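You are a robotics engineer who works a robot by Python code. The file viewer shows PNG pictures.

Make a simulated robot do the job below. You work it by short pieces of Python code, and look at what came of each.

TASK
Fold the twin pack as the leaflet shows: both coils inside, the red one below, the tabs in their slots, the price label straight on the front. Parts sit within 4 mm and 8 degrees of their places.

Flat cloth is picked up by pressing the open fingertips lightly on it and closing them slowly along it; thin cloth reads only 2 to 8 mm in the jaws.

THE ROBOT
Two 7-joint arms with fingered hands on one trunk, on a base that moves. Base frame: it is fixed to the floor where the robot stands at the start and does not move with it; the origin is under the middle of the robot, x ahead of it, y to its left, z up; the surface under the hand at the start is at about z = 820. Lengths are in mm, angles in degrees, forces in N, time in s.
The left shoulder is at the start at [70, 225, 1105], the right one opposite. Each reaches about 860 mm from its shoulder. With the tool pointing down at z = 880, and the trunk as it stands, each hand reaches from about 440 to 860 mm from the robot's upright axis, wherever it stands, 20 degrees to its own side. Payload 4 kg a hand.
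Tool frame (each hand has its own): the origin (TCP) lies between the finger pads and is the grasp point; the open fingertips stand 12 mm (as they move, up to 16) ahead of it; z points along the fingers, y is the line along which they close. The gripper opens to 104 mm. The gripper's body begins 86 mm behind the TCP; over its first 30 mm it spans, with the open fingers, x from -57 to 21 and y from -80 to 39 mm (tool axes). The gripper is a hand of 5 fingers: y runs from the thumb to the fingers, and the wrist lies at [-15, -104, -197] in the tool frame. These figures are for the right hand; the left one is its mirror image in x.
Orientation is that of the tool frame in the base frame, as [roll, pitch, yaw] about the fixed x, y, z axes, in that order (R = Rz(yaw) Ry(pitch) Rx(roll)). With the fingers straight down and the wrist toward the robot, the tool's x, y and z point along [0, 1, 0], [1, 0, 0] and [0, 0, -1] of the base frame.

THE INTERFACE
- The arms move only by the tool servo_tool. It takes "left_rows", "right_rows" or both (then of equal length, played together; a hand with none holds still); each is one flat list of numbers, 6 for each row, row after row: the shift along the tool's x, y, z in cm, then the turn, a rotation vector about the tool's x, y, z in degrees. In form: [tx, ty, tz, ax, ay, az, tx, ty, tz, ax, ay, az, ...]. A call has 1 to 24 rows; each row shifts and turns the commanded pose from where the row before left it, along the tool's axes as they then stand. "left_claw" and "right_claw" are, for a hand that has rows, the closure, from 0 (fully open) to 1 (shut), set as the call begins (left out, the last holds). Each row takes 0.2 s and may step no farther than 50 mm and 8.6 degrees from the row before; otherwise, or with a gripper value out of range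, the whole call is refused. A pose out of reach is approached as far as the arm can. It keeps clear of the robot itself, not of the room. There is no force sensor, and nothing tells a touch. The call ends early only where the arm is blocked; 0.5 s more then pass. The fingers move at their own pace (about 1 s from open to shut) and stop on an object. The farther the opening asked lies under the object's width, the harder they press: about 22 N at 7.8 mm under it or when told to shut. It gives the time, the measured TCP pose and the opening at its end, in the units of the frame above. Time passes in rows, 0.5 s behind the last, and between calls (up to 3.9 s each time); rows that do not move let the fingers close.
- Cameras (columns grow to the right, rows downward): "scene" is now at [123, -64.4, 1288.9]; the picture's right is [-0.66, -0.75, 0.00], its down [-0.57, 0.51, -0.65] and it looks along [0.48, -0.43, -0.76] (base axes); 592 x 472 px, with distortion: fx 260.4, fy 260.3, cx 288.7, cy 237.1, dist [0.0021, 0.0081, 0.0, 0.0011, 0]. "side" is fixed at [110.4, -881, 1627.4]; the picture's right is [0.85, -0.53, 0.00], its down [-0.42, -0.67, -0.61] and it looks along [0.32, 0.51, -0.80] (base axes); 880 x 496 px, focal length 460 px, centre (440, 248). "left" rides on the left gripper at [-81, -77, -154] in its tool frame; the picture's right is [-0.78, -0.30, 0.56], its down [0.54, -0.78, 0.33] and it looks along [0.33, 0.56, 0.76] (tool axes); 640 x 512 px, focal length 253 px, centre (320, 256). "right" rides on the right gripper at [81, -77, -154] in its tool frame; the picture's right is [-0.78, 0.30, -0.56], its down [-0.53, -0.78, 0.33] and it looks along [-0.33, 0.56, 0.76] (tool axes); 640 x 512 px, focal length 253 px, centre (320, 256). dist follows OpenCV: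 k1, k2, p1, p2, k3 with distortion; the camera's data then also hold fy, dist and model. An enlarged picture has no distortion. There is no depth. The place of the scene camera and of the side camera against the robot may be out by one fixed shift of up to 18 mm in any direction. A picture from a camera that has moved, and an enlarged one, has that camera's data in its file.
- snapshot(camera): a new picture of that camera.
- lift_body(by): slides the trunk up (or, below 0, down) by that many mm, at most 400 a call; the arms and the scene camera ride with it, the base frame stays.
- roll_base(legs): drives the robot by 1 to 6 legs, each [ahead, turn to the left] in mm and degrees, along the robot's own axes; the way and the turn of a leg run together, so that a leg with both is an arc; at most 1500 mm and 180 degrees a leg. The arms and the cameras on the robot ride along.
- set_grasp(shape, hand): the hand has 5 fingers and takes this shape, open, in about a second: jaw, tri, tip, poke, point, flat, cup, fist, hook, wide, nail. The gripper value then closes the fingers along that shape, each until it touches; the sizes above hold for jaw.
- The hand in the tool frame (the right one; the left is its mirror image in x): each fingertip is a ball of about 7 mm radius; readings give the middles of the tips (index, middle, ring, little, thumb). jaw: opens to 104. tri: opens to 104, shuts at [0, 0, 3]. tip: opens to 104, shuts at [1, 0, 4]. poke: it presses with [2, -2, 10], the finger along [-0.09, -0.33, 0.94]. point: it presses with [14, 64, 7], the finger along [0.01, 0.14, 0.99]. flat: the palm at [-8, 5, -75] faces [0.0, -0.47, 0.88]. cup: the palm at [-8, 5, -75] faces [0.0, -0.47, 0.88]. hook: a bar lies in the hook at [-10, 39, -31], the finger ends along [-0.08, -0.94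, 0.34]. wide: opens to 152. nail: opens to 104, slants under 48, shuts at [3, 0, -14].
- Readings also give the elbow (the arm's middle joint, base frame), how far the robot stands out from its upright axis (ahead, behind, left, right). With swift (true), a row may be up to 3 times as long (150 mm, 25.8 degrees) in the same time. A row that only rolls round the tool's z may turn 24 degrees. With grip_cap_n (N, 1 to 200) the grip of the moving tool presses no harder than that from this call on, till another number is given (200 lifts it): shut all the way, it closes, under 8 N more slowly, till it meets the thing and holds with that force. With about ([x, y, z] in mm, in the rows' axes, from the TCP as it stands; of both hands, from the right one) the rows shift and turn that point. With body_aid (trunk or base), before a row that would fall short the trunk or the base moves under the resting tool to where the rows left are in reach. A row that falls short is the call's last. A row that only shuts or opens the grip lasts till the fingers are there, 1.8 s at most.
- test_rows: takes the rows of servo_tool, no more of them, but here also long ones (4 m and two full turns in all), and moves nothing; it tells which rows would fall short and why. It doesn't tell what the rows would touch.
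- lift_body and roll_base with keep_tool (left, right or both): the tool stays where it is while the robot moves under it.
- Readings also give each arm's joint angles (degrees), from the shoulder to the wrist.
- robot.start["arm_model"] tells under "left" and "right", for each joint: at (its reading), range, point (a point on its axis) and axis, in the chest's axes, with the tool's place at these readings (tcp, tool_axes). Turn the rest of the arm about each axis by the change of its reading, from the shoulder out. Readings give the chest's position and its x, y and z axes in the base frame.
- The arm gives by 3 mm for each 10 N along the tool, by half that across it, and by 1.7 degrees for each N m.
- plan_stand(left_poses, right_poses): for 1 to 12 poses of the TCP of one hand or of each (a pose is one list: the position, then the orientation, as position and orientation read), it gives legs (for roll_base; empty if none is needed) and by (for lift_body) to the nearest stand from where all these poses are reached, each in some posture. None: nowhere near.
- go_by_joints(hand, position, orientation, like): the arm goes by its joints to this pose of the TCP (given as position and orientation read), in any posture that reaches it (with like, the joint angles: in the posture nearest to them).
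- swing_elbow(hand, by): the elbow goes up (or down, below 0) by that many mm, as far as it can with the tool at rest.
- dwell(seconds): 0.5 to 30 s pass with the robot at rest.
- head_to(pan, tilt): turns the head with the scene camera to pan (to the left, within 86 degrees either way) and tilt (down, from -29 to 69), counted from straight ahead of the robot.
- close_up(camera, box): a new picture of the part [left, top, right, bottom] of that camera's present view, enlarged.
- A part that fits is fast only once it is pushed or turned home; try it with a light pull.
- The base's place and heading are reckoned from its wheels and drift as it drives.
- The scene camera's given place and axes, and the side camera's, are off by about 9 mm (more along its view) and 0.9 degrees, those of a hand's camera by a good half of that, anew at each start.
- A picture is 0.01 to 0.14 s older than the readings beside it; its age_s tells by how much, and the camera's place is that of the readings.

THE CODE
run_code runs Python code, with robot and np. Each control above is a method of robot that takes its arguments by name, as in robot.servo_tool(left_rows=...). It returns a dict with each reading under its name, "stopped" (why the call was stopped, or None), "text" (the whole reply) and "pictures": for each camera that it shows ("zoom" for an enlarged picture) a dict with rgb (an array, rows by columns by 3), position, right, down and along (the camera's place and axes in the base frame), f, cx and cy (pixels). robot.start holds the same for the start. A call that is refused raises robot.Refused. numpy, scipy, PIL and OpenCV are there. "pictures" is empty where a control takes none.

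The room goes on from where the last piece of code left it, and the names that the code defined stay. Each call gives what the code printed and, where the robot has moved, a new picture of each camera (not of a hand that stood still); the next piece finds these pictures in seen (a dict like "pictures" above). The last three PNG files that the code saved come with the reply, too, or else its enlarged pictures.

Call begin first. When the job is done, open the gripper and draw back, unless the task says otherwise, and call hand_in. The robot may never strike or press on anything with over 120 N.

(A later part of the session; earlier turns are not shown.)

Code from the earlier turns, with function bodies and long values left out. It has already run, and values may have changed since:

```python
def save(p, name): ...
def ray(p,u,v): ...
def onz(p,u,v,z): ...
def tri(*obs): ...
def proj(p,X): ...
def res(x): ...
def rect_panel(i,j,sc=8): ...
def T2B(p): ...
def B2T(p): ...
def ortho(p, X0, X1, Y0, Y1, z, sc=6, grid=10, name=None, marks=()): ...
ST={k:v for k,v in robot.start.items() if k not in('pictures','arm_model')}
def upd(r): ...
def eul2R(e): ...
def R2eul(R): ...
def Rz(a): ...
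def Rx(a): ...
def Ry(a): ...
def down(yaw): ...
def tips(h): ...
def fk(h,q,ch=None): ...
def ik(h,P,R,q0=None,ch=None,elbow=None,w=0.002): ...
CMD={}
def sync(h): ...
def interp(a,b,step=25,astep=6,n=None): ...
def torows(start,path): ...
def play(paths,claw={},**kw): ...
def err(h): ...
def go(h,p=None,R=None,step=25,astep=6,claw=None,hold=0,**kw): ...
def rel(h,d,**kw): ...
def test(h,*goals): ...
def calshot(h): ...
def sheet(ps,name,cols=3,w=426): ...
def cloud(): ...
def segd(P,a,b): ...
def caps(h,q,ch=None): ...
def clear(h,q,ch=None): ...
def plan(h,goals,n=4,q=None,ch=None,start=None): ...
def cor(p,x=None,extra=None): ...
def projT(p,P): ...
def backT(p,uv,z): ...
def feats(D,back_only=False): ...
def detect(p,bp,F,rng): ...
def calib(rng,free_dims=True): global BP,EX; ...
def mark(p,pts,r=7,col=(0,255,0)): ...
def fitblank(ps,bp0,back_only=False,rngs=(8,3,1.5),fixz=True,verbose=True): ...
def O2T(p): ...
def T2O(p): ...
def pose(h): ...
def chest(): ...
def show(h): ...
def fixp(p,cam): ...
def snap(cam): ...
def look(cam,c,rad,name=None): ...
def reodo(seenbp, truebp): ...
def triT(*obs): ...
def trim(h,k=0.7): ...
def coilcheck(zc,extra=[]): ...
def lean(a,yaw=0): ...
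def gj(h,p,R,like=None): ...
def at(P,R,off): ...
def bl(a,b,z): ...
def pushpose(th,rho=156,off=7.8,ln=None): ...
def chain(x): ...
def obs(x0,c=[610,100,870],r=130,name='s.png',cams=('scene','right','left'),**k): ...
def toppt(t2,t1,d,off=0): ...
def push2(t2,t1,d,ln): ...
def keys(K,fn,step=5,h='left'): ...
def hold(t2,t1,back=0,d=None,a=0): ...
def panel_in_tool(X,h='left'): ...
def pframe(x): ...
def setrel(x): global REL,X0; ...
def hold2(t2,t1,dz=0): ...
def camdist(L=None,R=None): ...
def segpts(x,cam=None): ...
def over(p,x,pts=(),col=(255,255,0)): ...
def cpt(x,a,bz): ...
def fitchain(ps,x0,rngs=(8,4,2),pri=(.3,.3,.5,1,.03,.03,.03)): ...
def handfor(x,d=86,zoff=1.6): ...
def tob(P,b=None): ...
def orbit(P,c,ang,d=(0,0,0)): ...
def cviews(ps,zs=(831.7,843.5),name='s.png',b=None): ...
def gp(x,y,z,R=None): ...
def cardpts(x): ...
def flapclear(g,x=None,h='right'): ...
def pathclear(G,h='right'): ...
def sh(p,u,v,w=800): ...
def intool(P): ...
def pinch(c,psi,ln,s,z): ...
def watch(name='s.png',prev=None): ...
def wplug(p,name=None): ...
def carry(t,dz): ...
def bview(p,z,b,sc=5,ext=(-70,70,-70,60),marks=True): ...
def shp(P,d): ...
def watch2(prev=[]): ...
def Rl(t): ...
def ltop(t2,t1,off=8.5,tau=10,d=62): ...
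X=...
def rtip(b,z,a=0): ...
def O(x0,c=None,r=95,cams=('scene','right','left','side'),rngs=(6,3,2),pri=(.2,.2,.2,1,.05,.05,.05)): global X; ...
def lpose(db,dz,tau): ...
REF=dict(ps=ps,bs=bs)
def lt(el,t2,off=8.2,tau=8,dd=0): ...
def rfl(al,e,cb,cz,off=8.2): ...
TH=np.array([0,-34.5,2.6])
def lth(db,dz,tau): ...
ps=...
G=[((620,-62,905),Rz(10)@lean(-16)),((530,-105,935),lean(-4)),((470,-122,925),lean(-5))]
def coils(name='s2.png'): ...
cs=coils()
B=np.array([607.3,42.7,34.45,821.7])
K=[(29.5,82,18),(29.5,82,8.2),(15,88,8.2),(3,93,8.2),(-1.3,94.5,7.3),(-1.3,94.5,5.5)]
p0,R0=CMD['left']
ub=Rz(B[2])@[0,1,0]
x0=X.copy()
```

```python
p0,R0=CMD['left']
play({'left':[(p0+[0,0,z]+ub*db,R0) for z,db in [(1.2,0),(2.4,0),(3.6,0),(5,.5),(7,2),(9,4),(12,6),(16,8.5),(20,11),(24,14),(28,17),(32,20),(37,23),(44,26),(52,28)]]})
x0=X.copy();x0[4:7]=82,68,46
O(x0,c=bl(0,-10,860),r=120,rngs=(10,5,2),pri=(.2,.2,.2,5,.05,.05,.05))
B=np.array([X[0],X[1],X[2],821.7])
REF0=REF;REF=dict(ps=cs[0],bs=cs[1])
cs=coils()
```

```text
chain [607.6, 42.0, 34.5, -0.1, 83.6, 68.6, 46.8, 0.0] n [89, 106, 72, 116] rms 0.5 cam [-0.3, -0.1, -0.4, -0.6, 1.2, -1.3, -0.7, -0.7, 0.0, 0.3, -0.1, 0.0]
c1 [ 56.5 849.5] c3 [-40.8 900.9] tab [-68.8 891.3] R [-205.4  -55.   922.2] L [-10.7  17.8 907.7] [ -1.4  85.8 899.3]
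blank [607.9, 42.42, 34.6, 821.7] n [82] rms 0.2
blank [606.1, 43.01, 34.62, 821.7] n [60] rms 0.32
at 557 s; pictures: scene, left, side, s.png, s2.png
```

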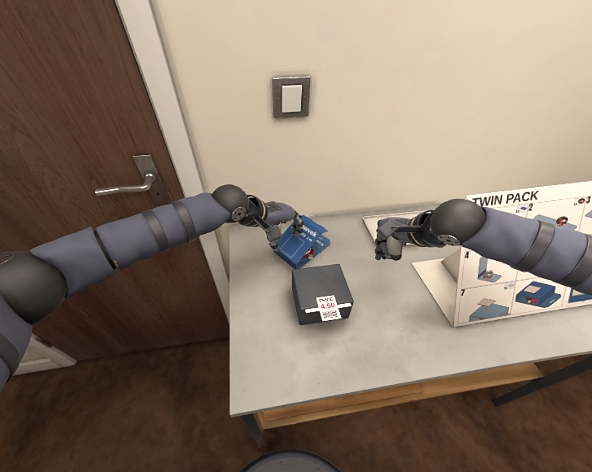

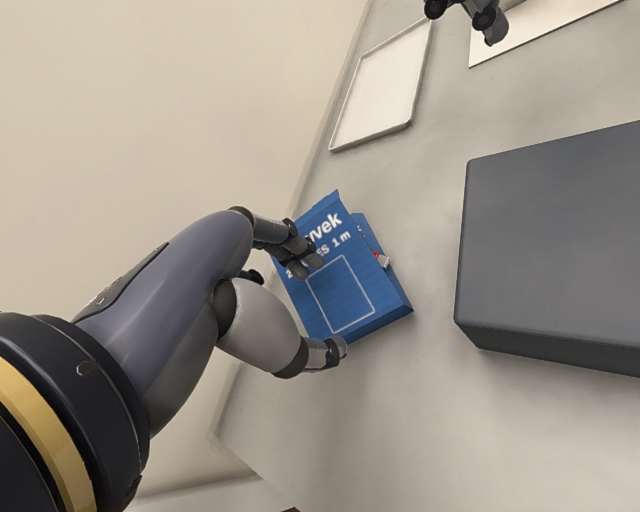

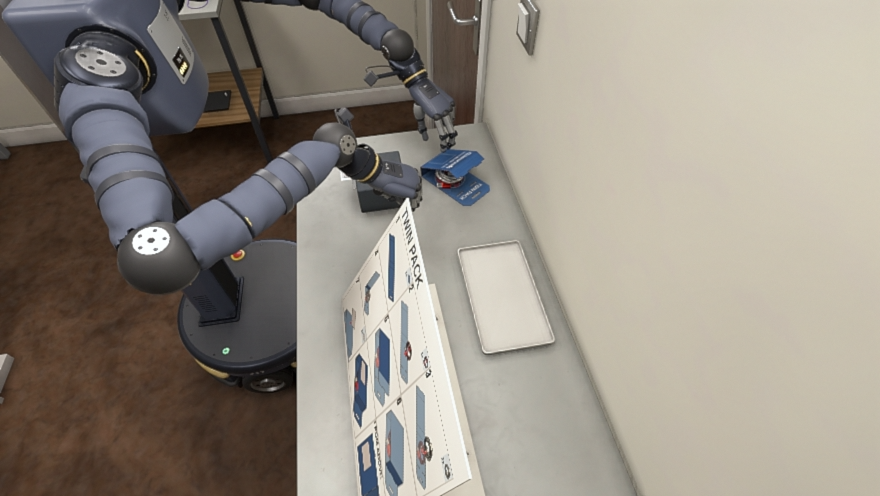

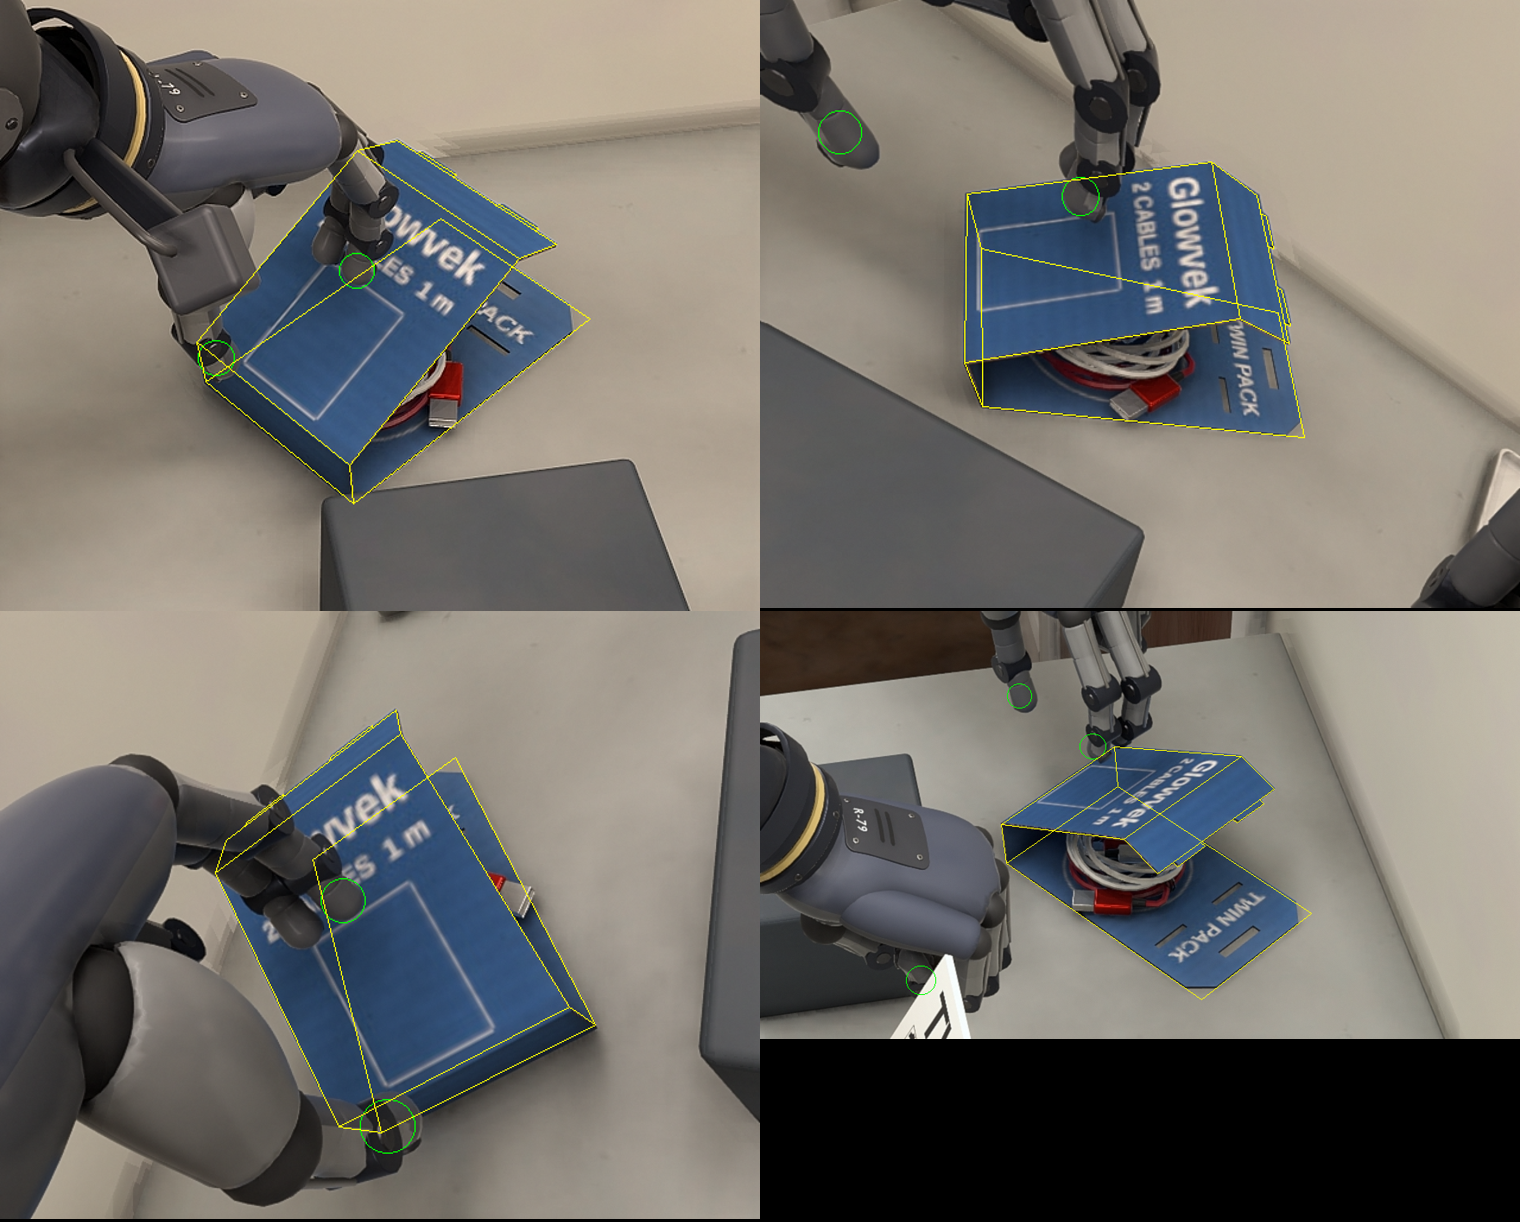

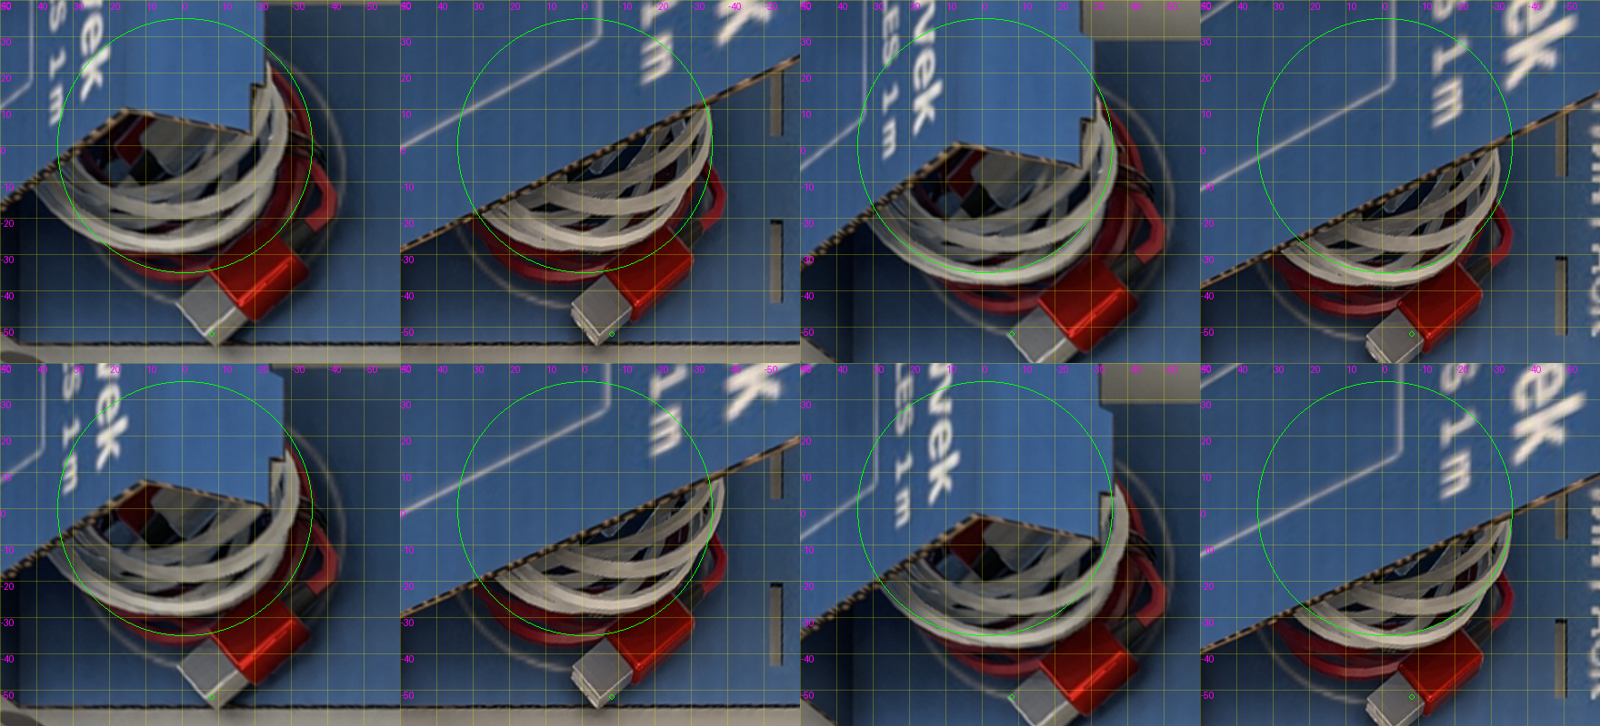

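```python
REF=dict(ps=cs[0],bs=cs[1])
B=np.array([607.5,42.3,34.55,821.7])
K=[(27.8,83.6,18,13,2),(27.8,83.6,8.2,13,2),(15,88,8.2,13,2),(2.5,93,8.2,13,2)]
go('left',*lt(*K[0]),step=6,astep=3,hold=1)
Rr=Rz(20)@lean(-26)
G=[((530,-100,935),lean(-4)),((610,-62,910),Rz(10)@lean(-16)),rtip(-104,872)]
plan('right',G);pathclear(G)
play({'left':keys(K,lt,step=2.5)+[lt(*K[-1])]})
for g,s in zip(G,(18,15,10)): go('right',*g,step=s,astep=4)
go('right',*rtip(-90,850),step=5,hold=1)
x0=X.copy();x0[4:7]=97,80.5,46.8
O(x0,cams=('scene','right','left'),pri=(.2,.2,.2,5,.05,.05,.05))
```

```text
[ 63.  58. -68. 106.  51. -64.  51.] e 0.0 elb [ 189. -330. 1125.] {'leaflet': (78, 'wrist'), 'disp': (116, 'palm'), 'table': (156, 'palm'), 'wall': (195, 'palm'), 'stand': (191, 'palm')}
[ 62.  45. -66.  79.  71. -51.  24.] e 0.0 elb [ 239. -282. 1100.] {'leaflet': (34, 'fore'), 'disp': (118, 'palm'), 'table': (132, 'palm'), 'wall': (108, 'palm'), 'stand': (208, 'palm')}
[ 64.  26. -56.  40.  94. -56. -18.] e 0.0 elb [ 296. -193. 1082.] {'leaflet': (20, 'fore'), 'disp': (132, 'wrist'), 'table': (87, 'palm'), 'wall': (41, 'palm'), 'stand': (194, 'fore')}
[ 58.4 213. ] [ 13.9 167. ] [  6. 129.] 
chain [607.4, 41.9, 34.5, -0.3, 99.2, 79.7, 37.5, -0.4] n [79, 71, 65] rms 0.8 cam [-0.1, 0.0, -0.4, -1.2, 1.8, -1.1, 1.2, -1.8, 1.9]
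c1 [ 48.7 848.7] c3 [-61.2 851.4] tab [-85.2 834. ] R [  1.  -88.4 849.2] L [ -8.4  -7.6 860.3] [  0.8  59.3 846. ]
at 569 s; pictures: scene, right, left, side, s.png
```

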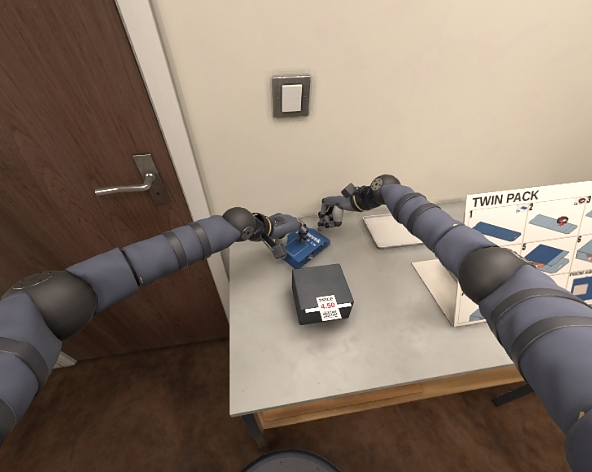

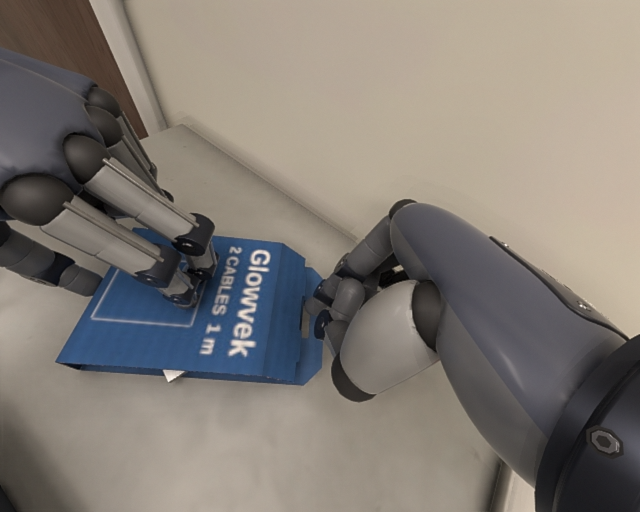

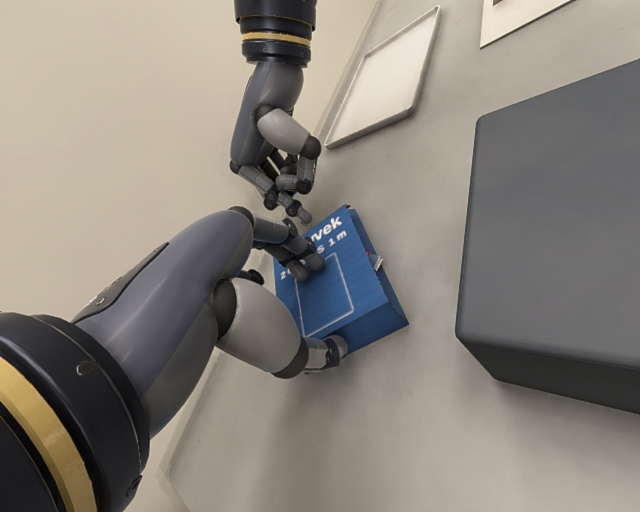

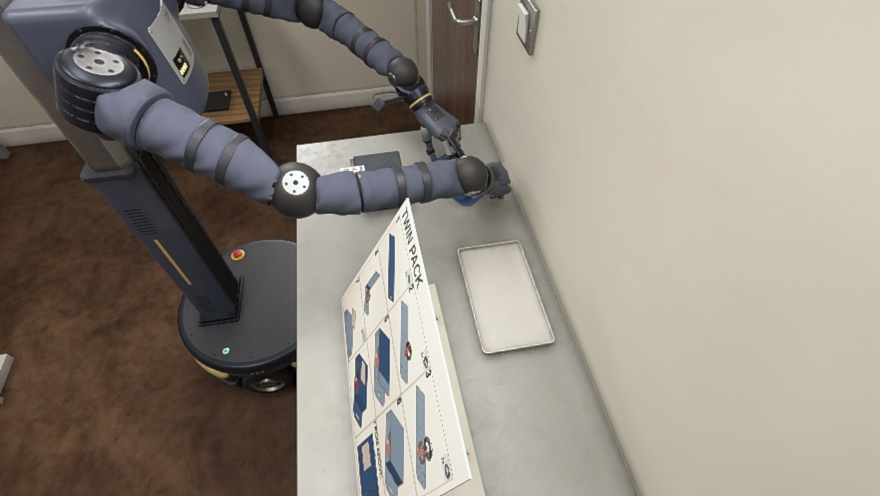

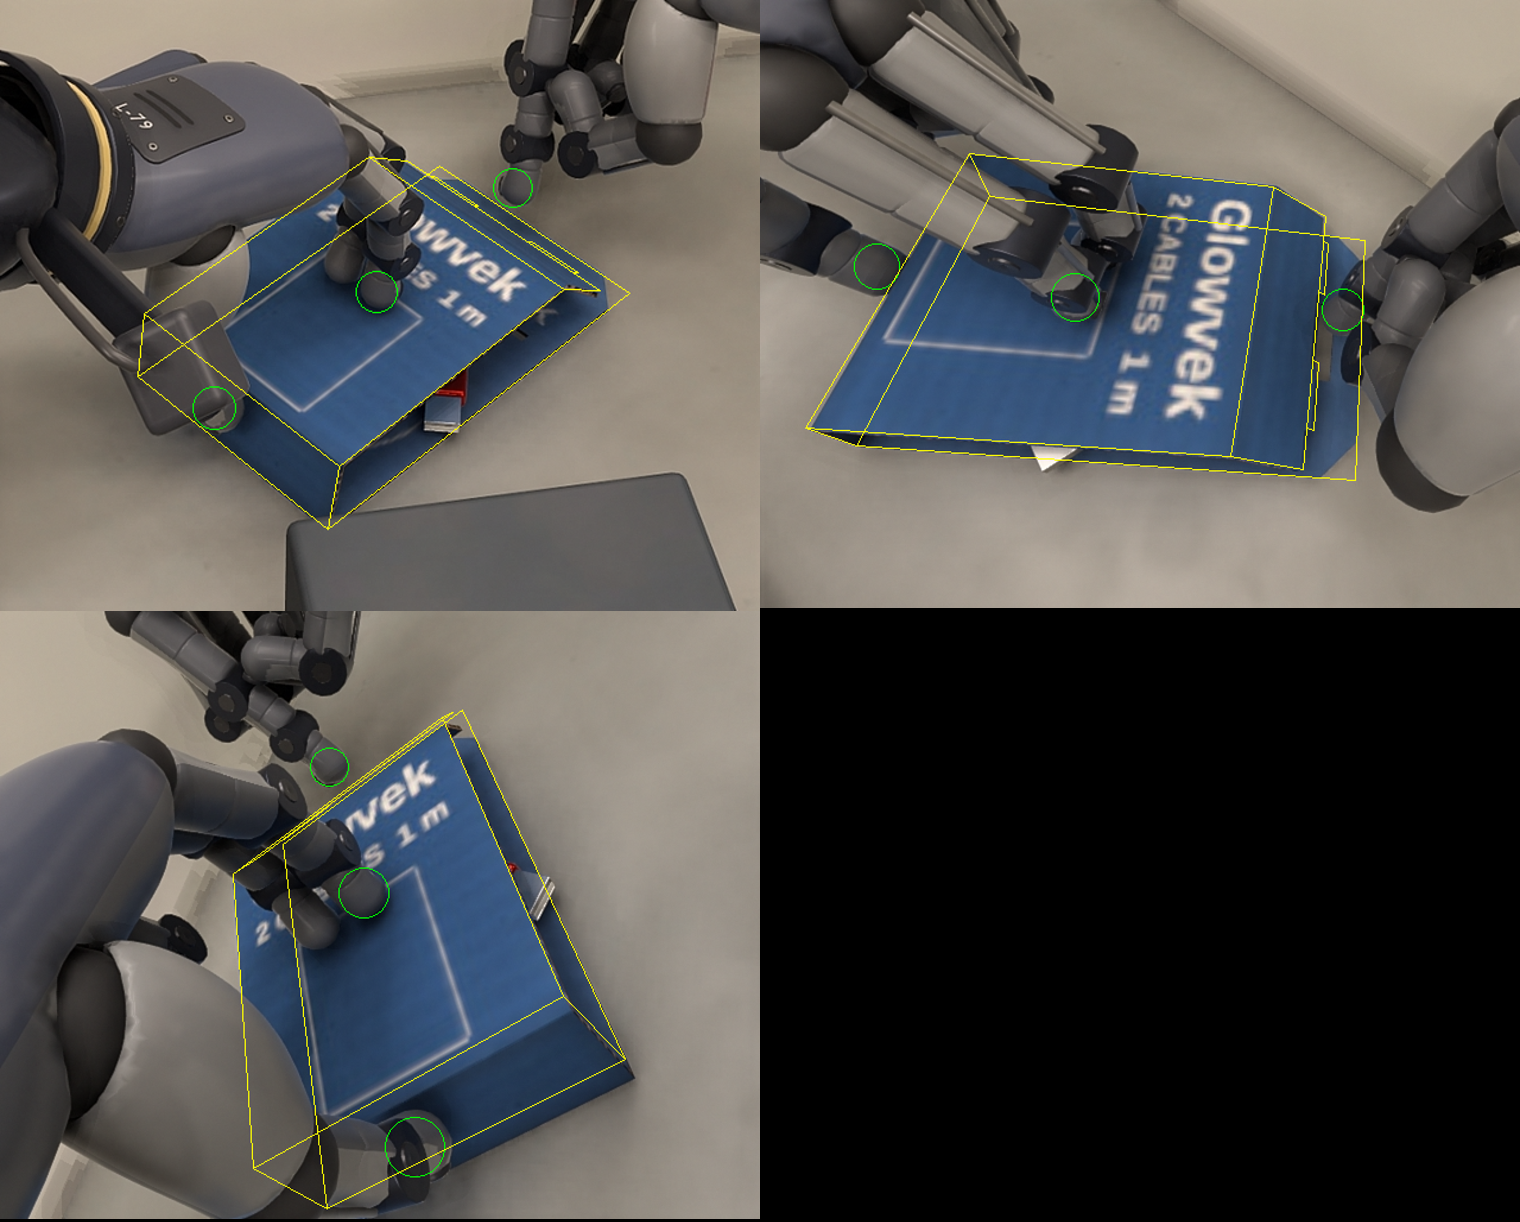

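```python
ub=Rz(B[2])@[0,1,0]
rel('left',-1.5*ub,step=.8)
K=[(44,22,-60.3,853.5,11),(44,22,-60.3,853.5,7.8),(56,21,-60,847.3,7.7),(66,19,-60,849,7.6)]
play({'right':keys(K,rfl,step=1,h='right')+[rfl(*K[-1])]})
x0=np.array([607.5,42.3,34.55,0,97,84,64,0])
O(x0,cams=('scene','right','left'),rngs=(4,2.5,1.5),pri=(.3,.3,.3,5,.05,.05,.03))
print(err('left')[0].round(1),err('right')[0].round(1),np.round(ST['right_fingertips'],1)[0])
```

```text
chain [606.4, 42.9, 35.0, -0.2, 100.3, 79.8, 66.1, -0.2] n [75, 63, 63] rms 0.57 cam [0.4, -0.3, 0.3, -0.2, 0.4, -0.6, -0.3, -0.0, -0.6]
c1 [ 48.1 849. ] c3 [-61.9 849.1] tab [-73.9 822.1] R [ -0.7 -76.2 835.8] L [ -9.6 -11.1 859.7] [  0.9  55.7 845.4]
[-0.9  0.1 -0.9] [-0.1 -2.   3. ] [1.9 1.5 3.7]
at 576 s; pictures: scene, right, side, s.png
```

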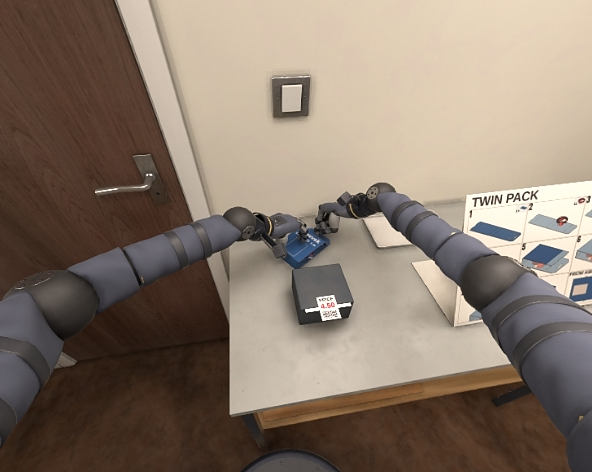

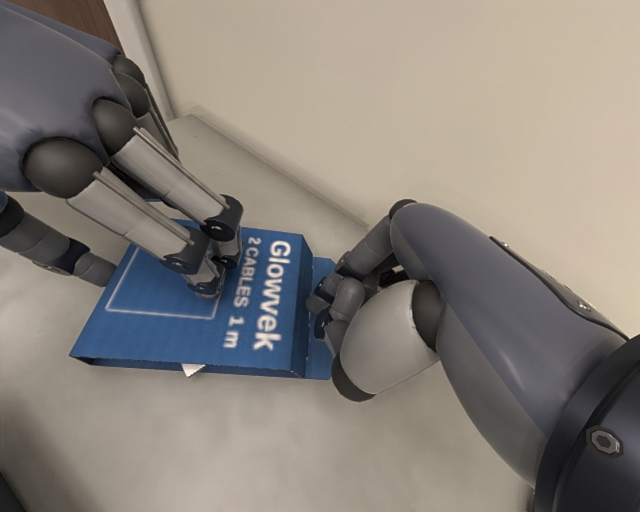

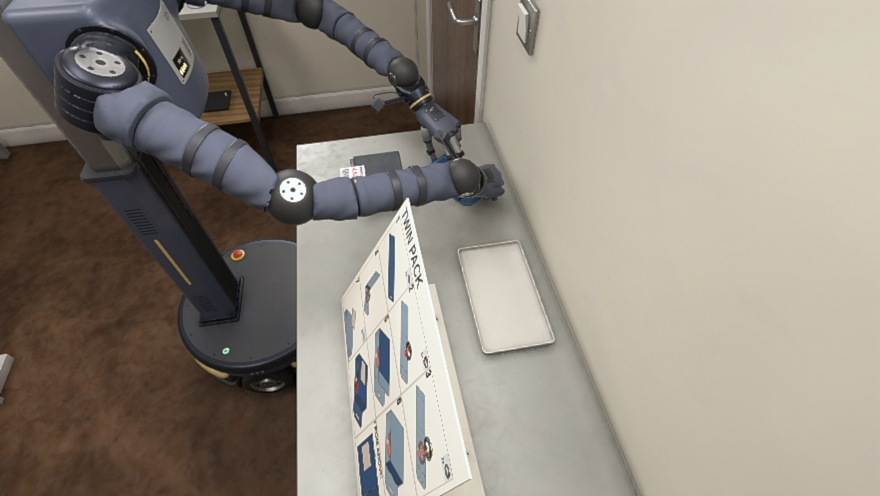

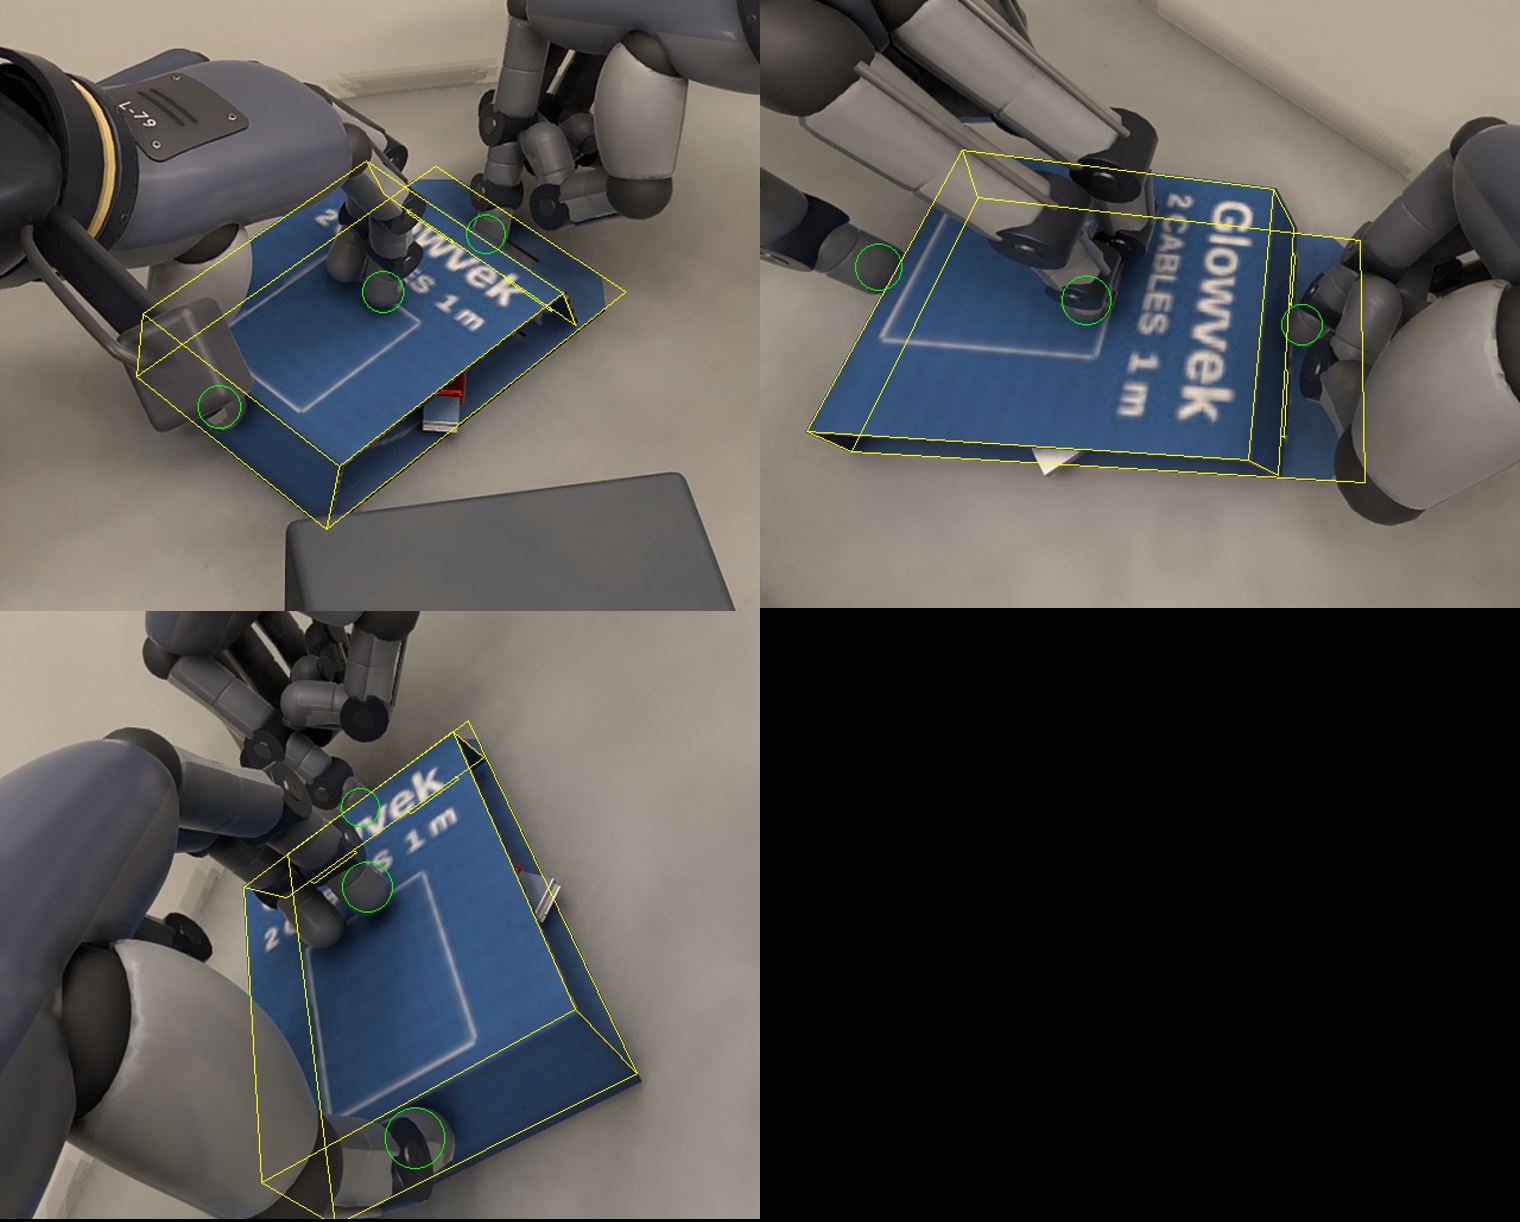

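```python
K=[K[-1],(78,16.8,-60.3,850.7,7.5),(88,15,-60.3,851.3,7.4)]
play({'right':keys(K,rfl,step=.8,h='right')+[rfl(*K[-1])]})
x0=X.copy();x0[5]-=1;x0[6]=87
O(x0,cams=('scene','right','left'),rngs=(5,2.5,1.5),pri=(.3,.3,.3,5,.05,.05,.03))
print(err('left')[0].round(1),err('right')[0].round(1),np.round(ST['right_fingertips'],1)[0])
sheet([look('right',bl(-25,-60,828),32),look('scene',bl(-47,-60,835),45)],'s2.png',2,760)
```

```text
chain [610.1, 39.2, 35.6, -0.2, 94.5, 84.8, 85.0, 0.1] n [70, 65, 61] rms 0.63 cam [0.2, 0.3, -0.2, 0.5, -0.1, 0.3, -0.5, -0.3, -0.5]
c1 [ 51.  849.3] c3 [-59. 851.] tab [-62.  821.6] R [ -1.1 -64.  832.7] L [-10.3  -6.3 859.8] [  0.4  58.9 845.4]
[-0.3 -0.2 -0.8] [-0.2 -1.5 -0.9] [1.7 2.5 4.7]
at 578 s; pictures: scene, right, side, s.png, s2.png
```

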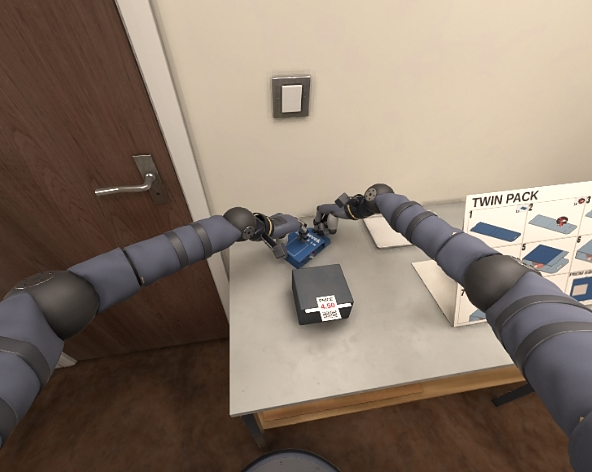

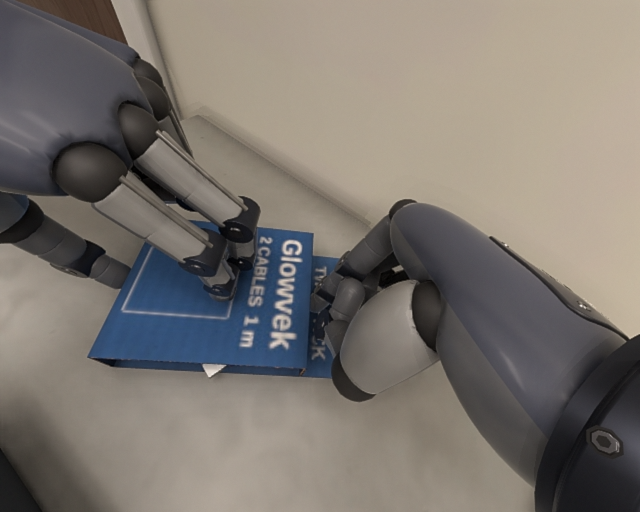

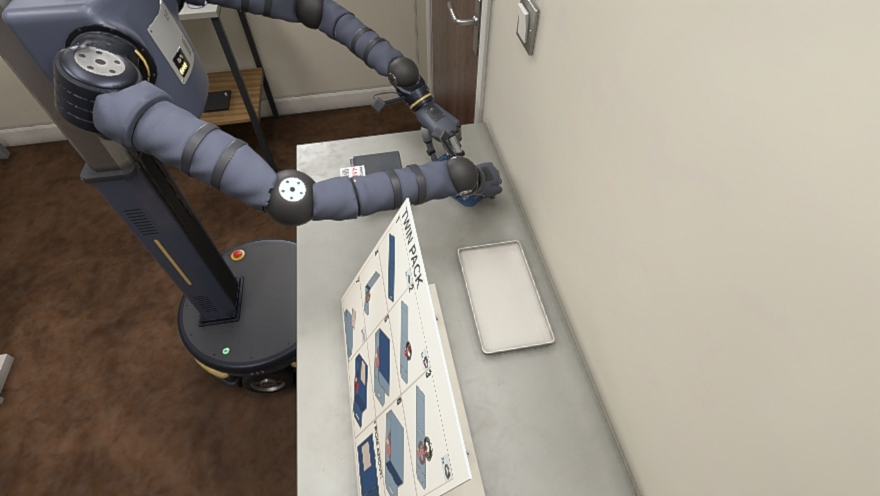

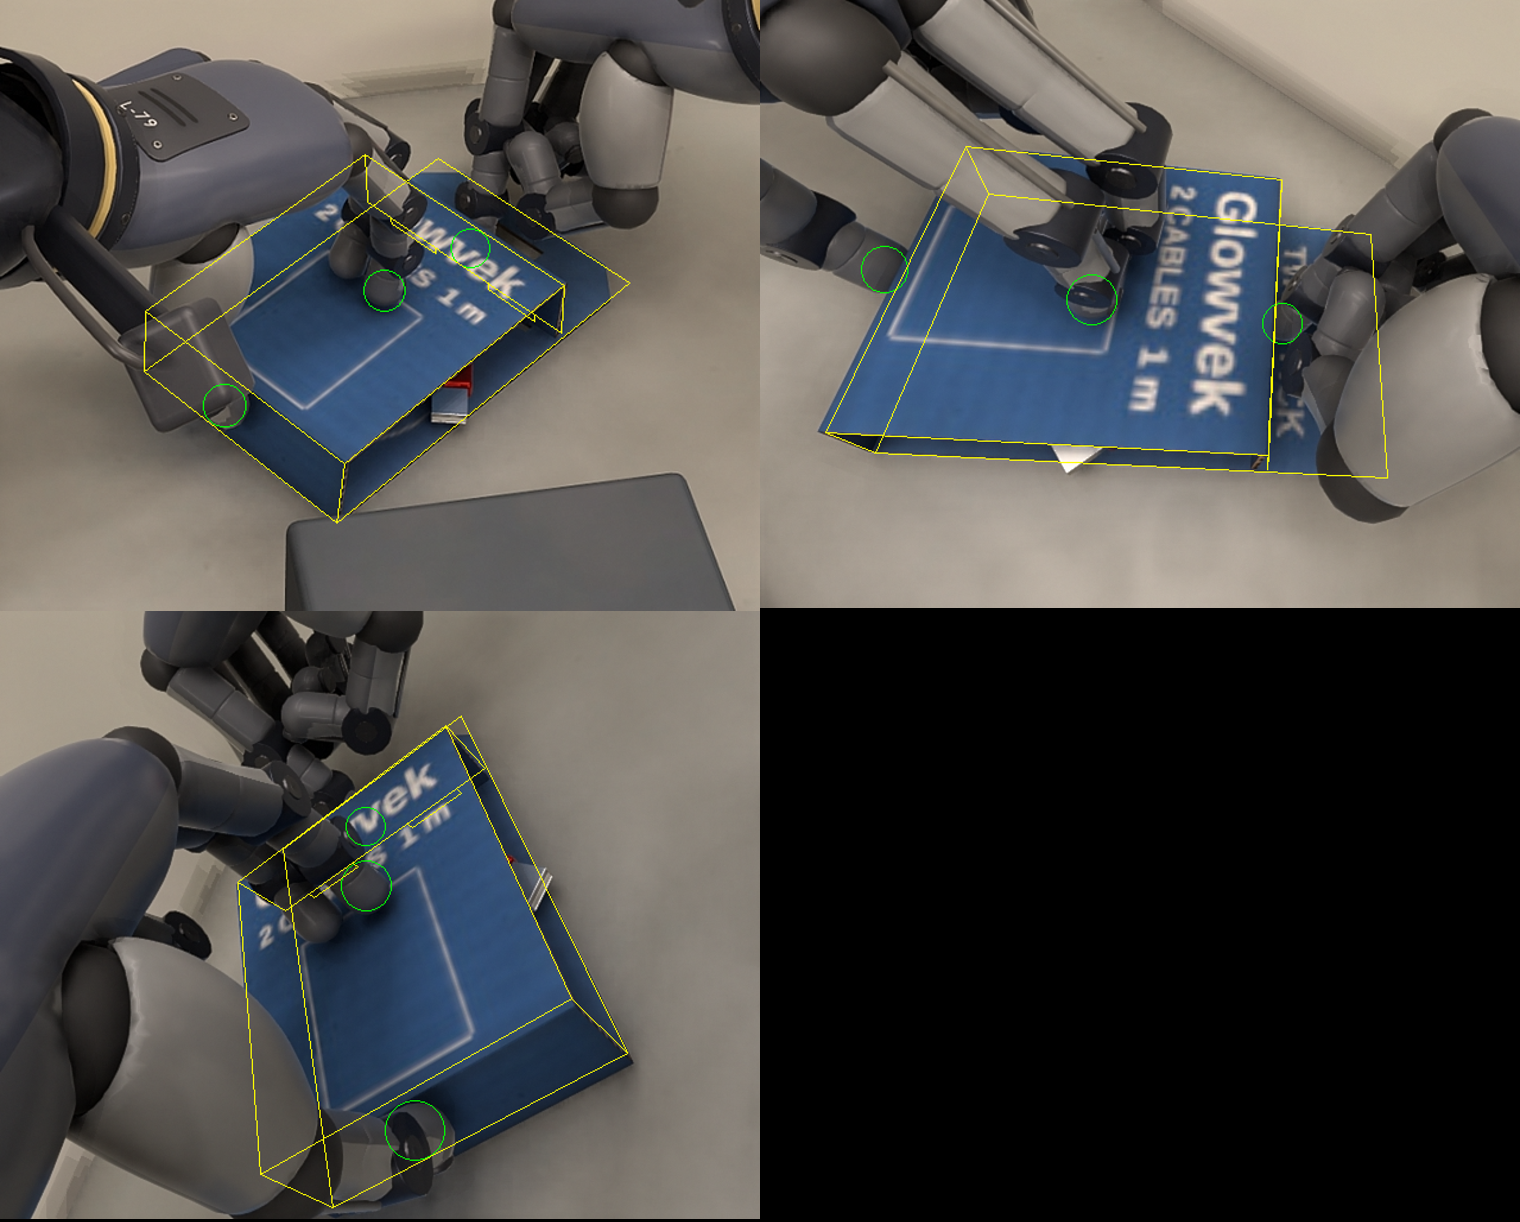

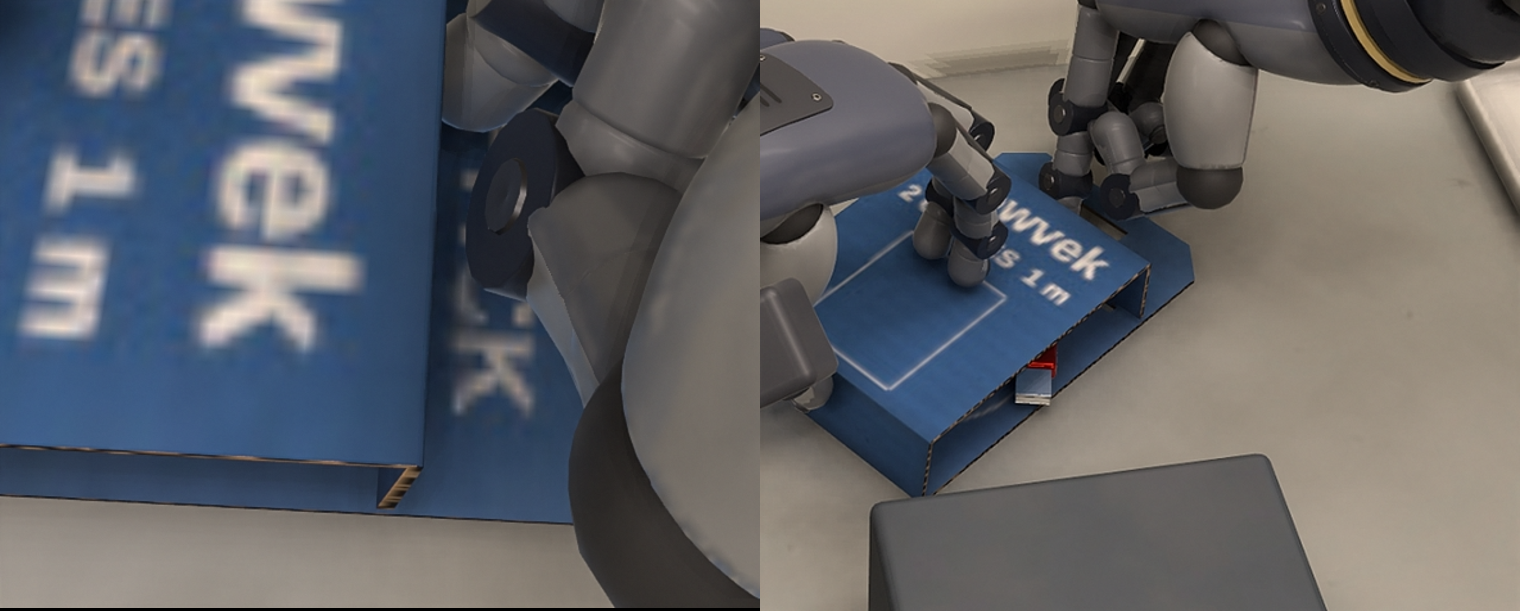

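```python
x0=X.copy();x0[4:7]=92,88,95
O(x0,cams=('scene','right','left'),rngs=(3,2,1.5),pri=(.3,.3,.3,5,.05,.05,.03))
pp=[look('right',bl(-47,-60,835),20),look('scene',bl(-47,-60,835),45),look('left',bl(-47,-60,835),25)]
sheet([p['rgb'] and 0 if False else p for p in pp],'s2.png',3,640)
```

```text
chain [610.0, 39.3, 35.6, -0.2, 95.9, 83.6, 95.1, -0.0] n [65, 57, 56] rms 0.52 cam [0.1, 0.2, -0.0, 0.6, -0.2, 0.4, -0.7, 0.0, -0.3]
c1 [ 50.3 849.3] c3 [-59.7 850.7] tab [-57.4 821.2] R [ -1.1 -64.2 832.7] L [-10.3  -6.4 859.8] [  0.4  58.8 845.4]
at 578 s; pictures: s.png, s2.png
```

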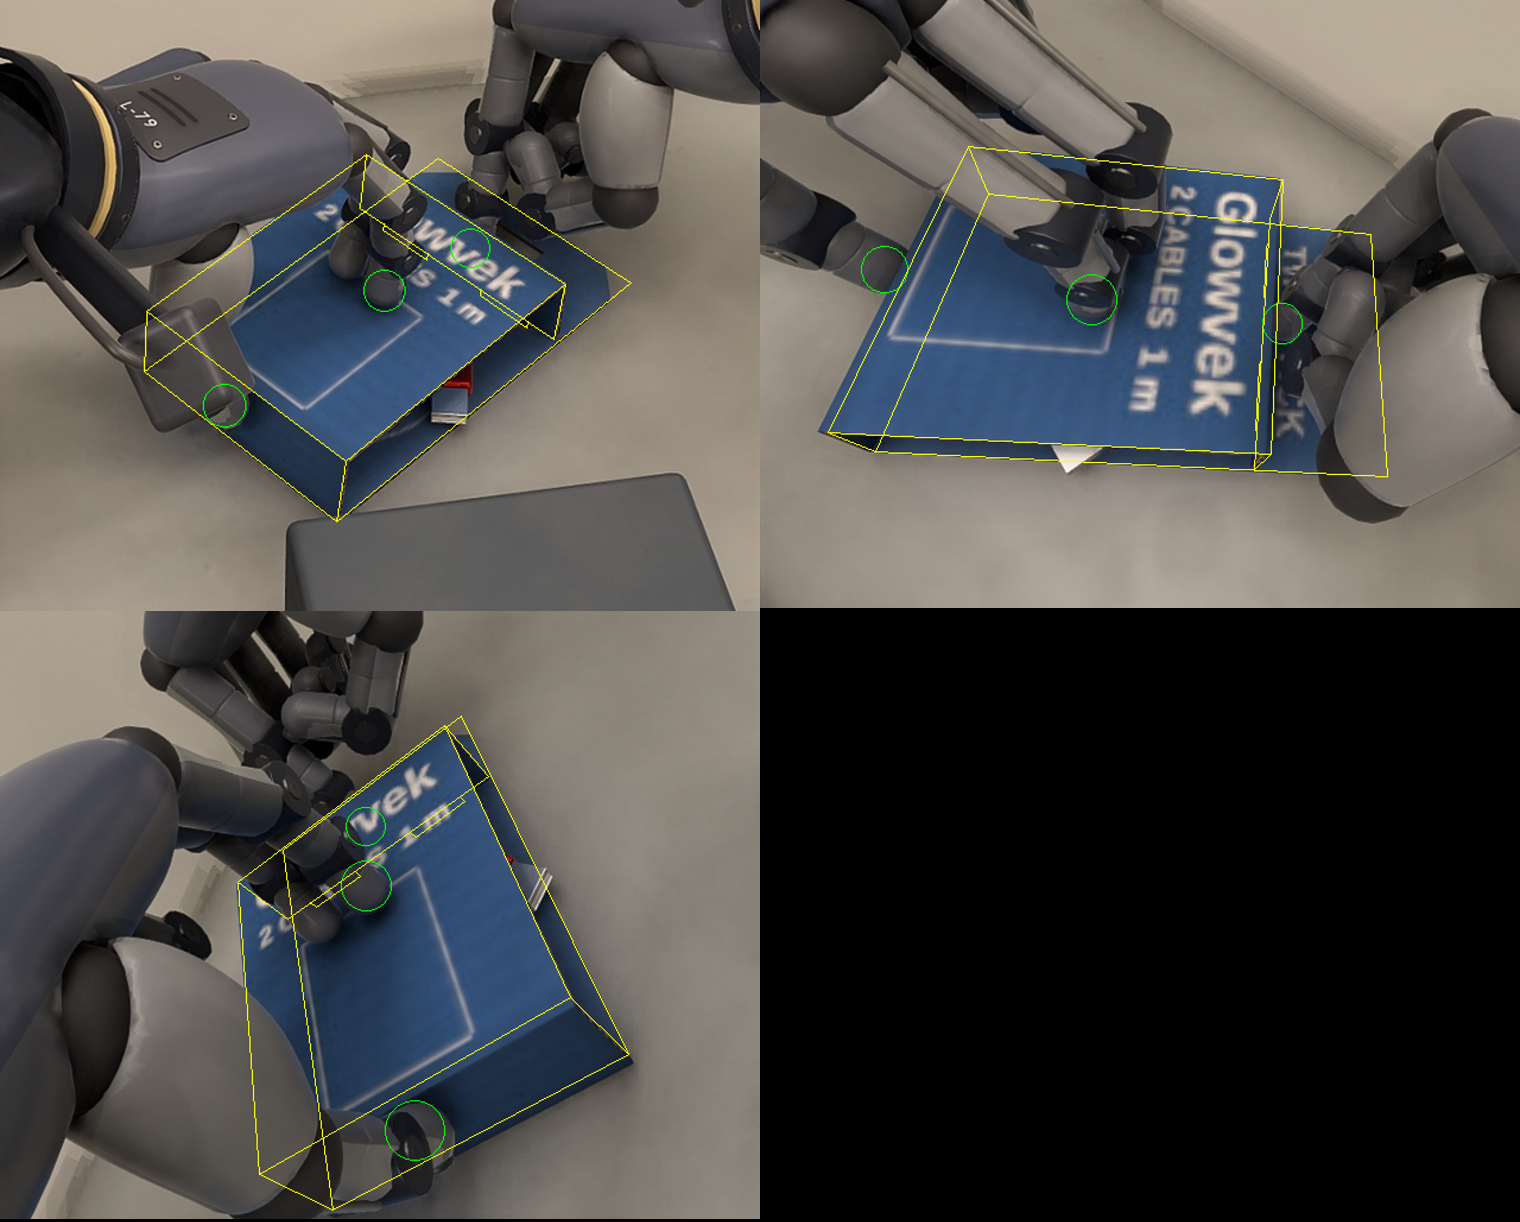

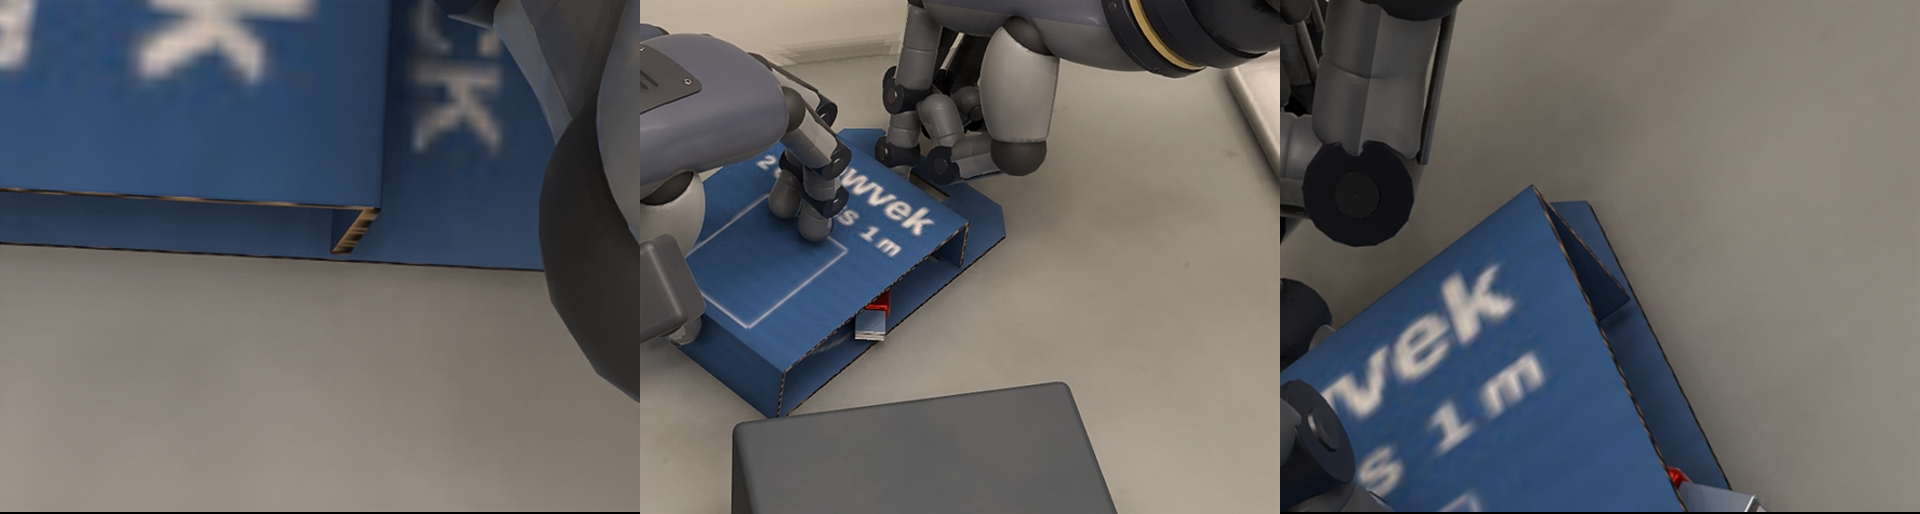

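```python
Bc=B.copy()
Tb=tob(CMD['left'][0]+CMD['left'][1]@TH);print(Tb)
pa=[look('right',bl(-47,-62,835),20),look('left',bl(-47,-62,835),25)]
play({'left':keys([(0,0,13),(0,0,11),(0,0,9)],lth,step=.7)+[lth(0,0,9)]*2})
print(err('left')[0].round(1),err('right')[0].round(1))
O(X,cams=('scene','right','left'),rngs=(3,2,1.5),pri=(.3,.3,.3,5,.05,.05,.03))
pb=[look('right',bl(-47,-62,835),20),look('left',bl(-47,-62,835),25)]
sheet(pa+pb,'s2.png',2,640)
```

```text
[  0.   55.9 847. ]
[ 0.8 -0.1  1.5] [-0.  -1.3 -0.8]
chain [609.5, 40.3, 34.7, -0.2, 97.3, 81.6, 90.6, 0.0] n [74, 62, 64] rms 0.64 cam [0.3, -0.4, -0.3, 0.1, -0.1, 0.1, -0.5, 0.6, -1.4]
c1 [ 49.6 849.1] c3 [-60.4 851.5] tab [-60.7 821.9] R [ -1.8 -65.8 834.3] L [ -9.4  -9.  857.7] [ -0.4  59.  847.6]
at 580 s; pictures: scene, left, side, s.png, s2.png
```

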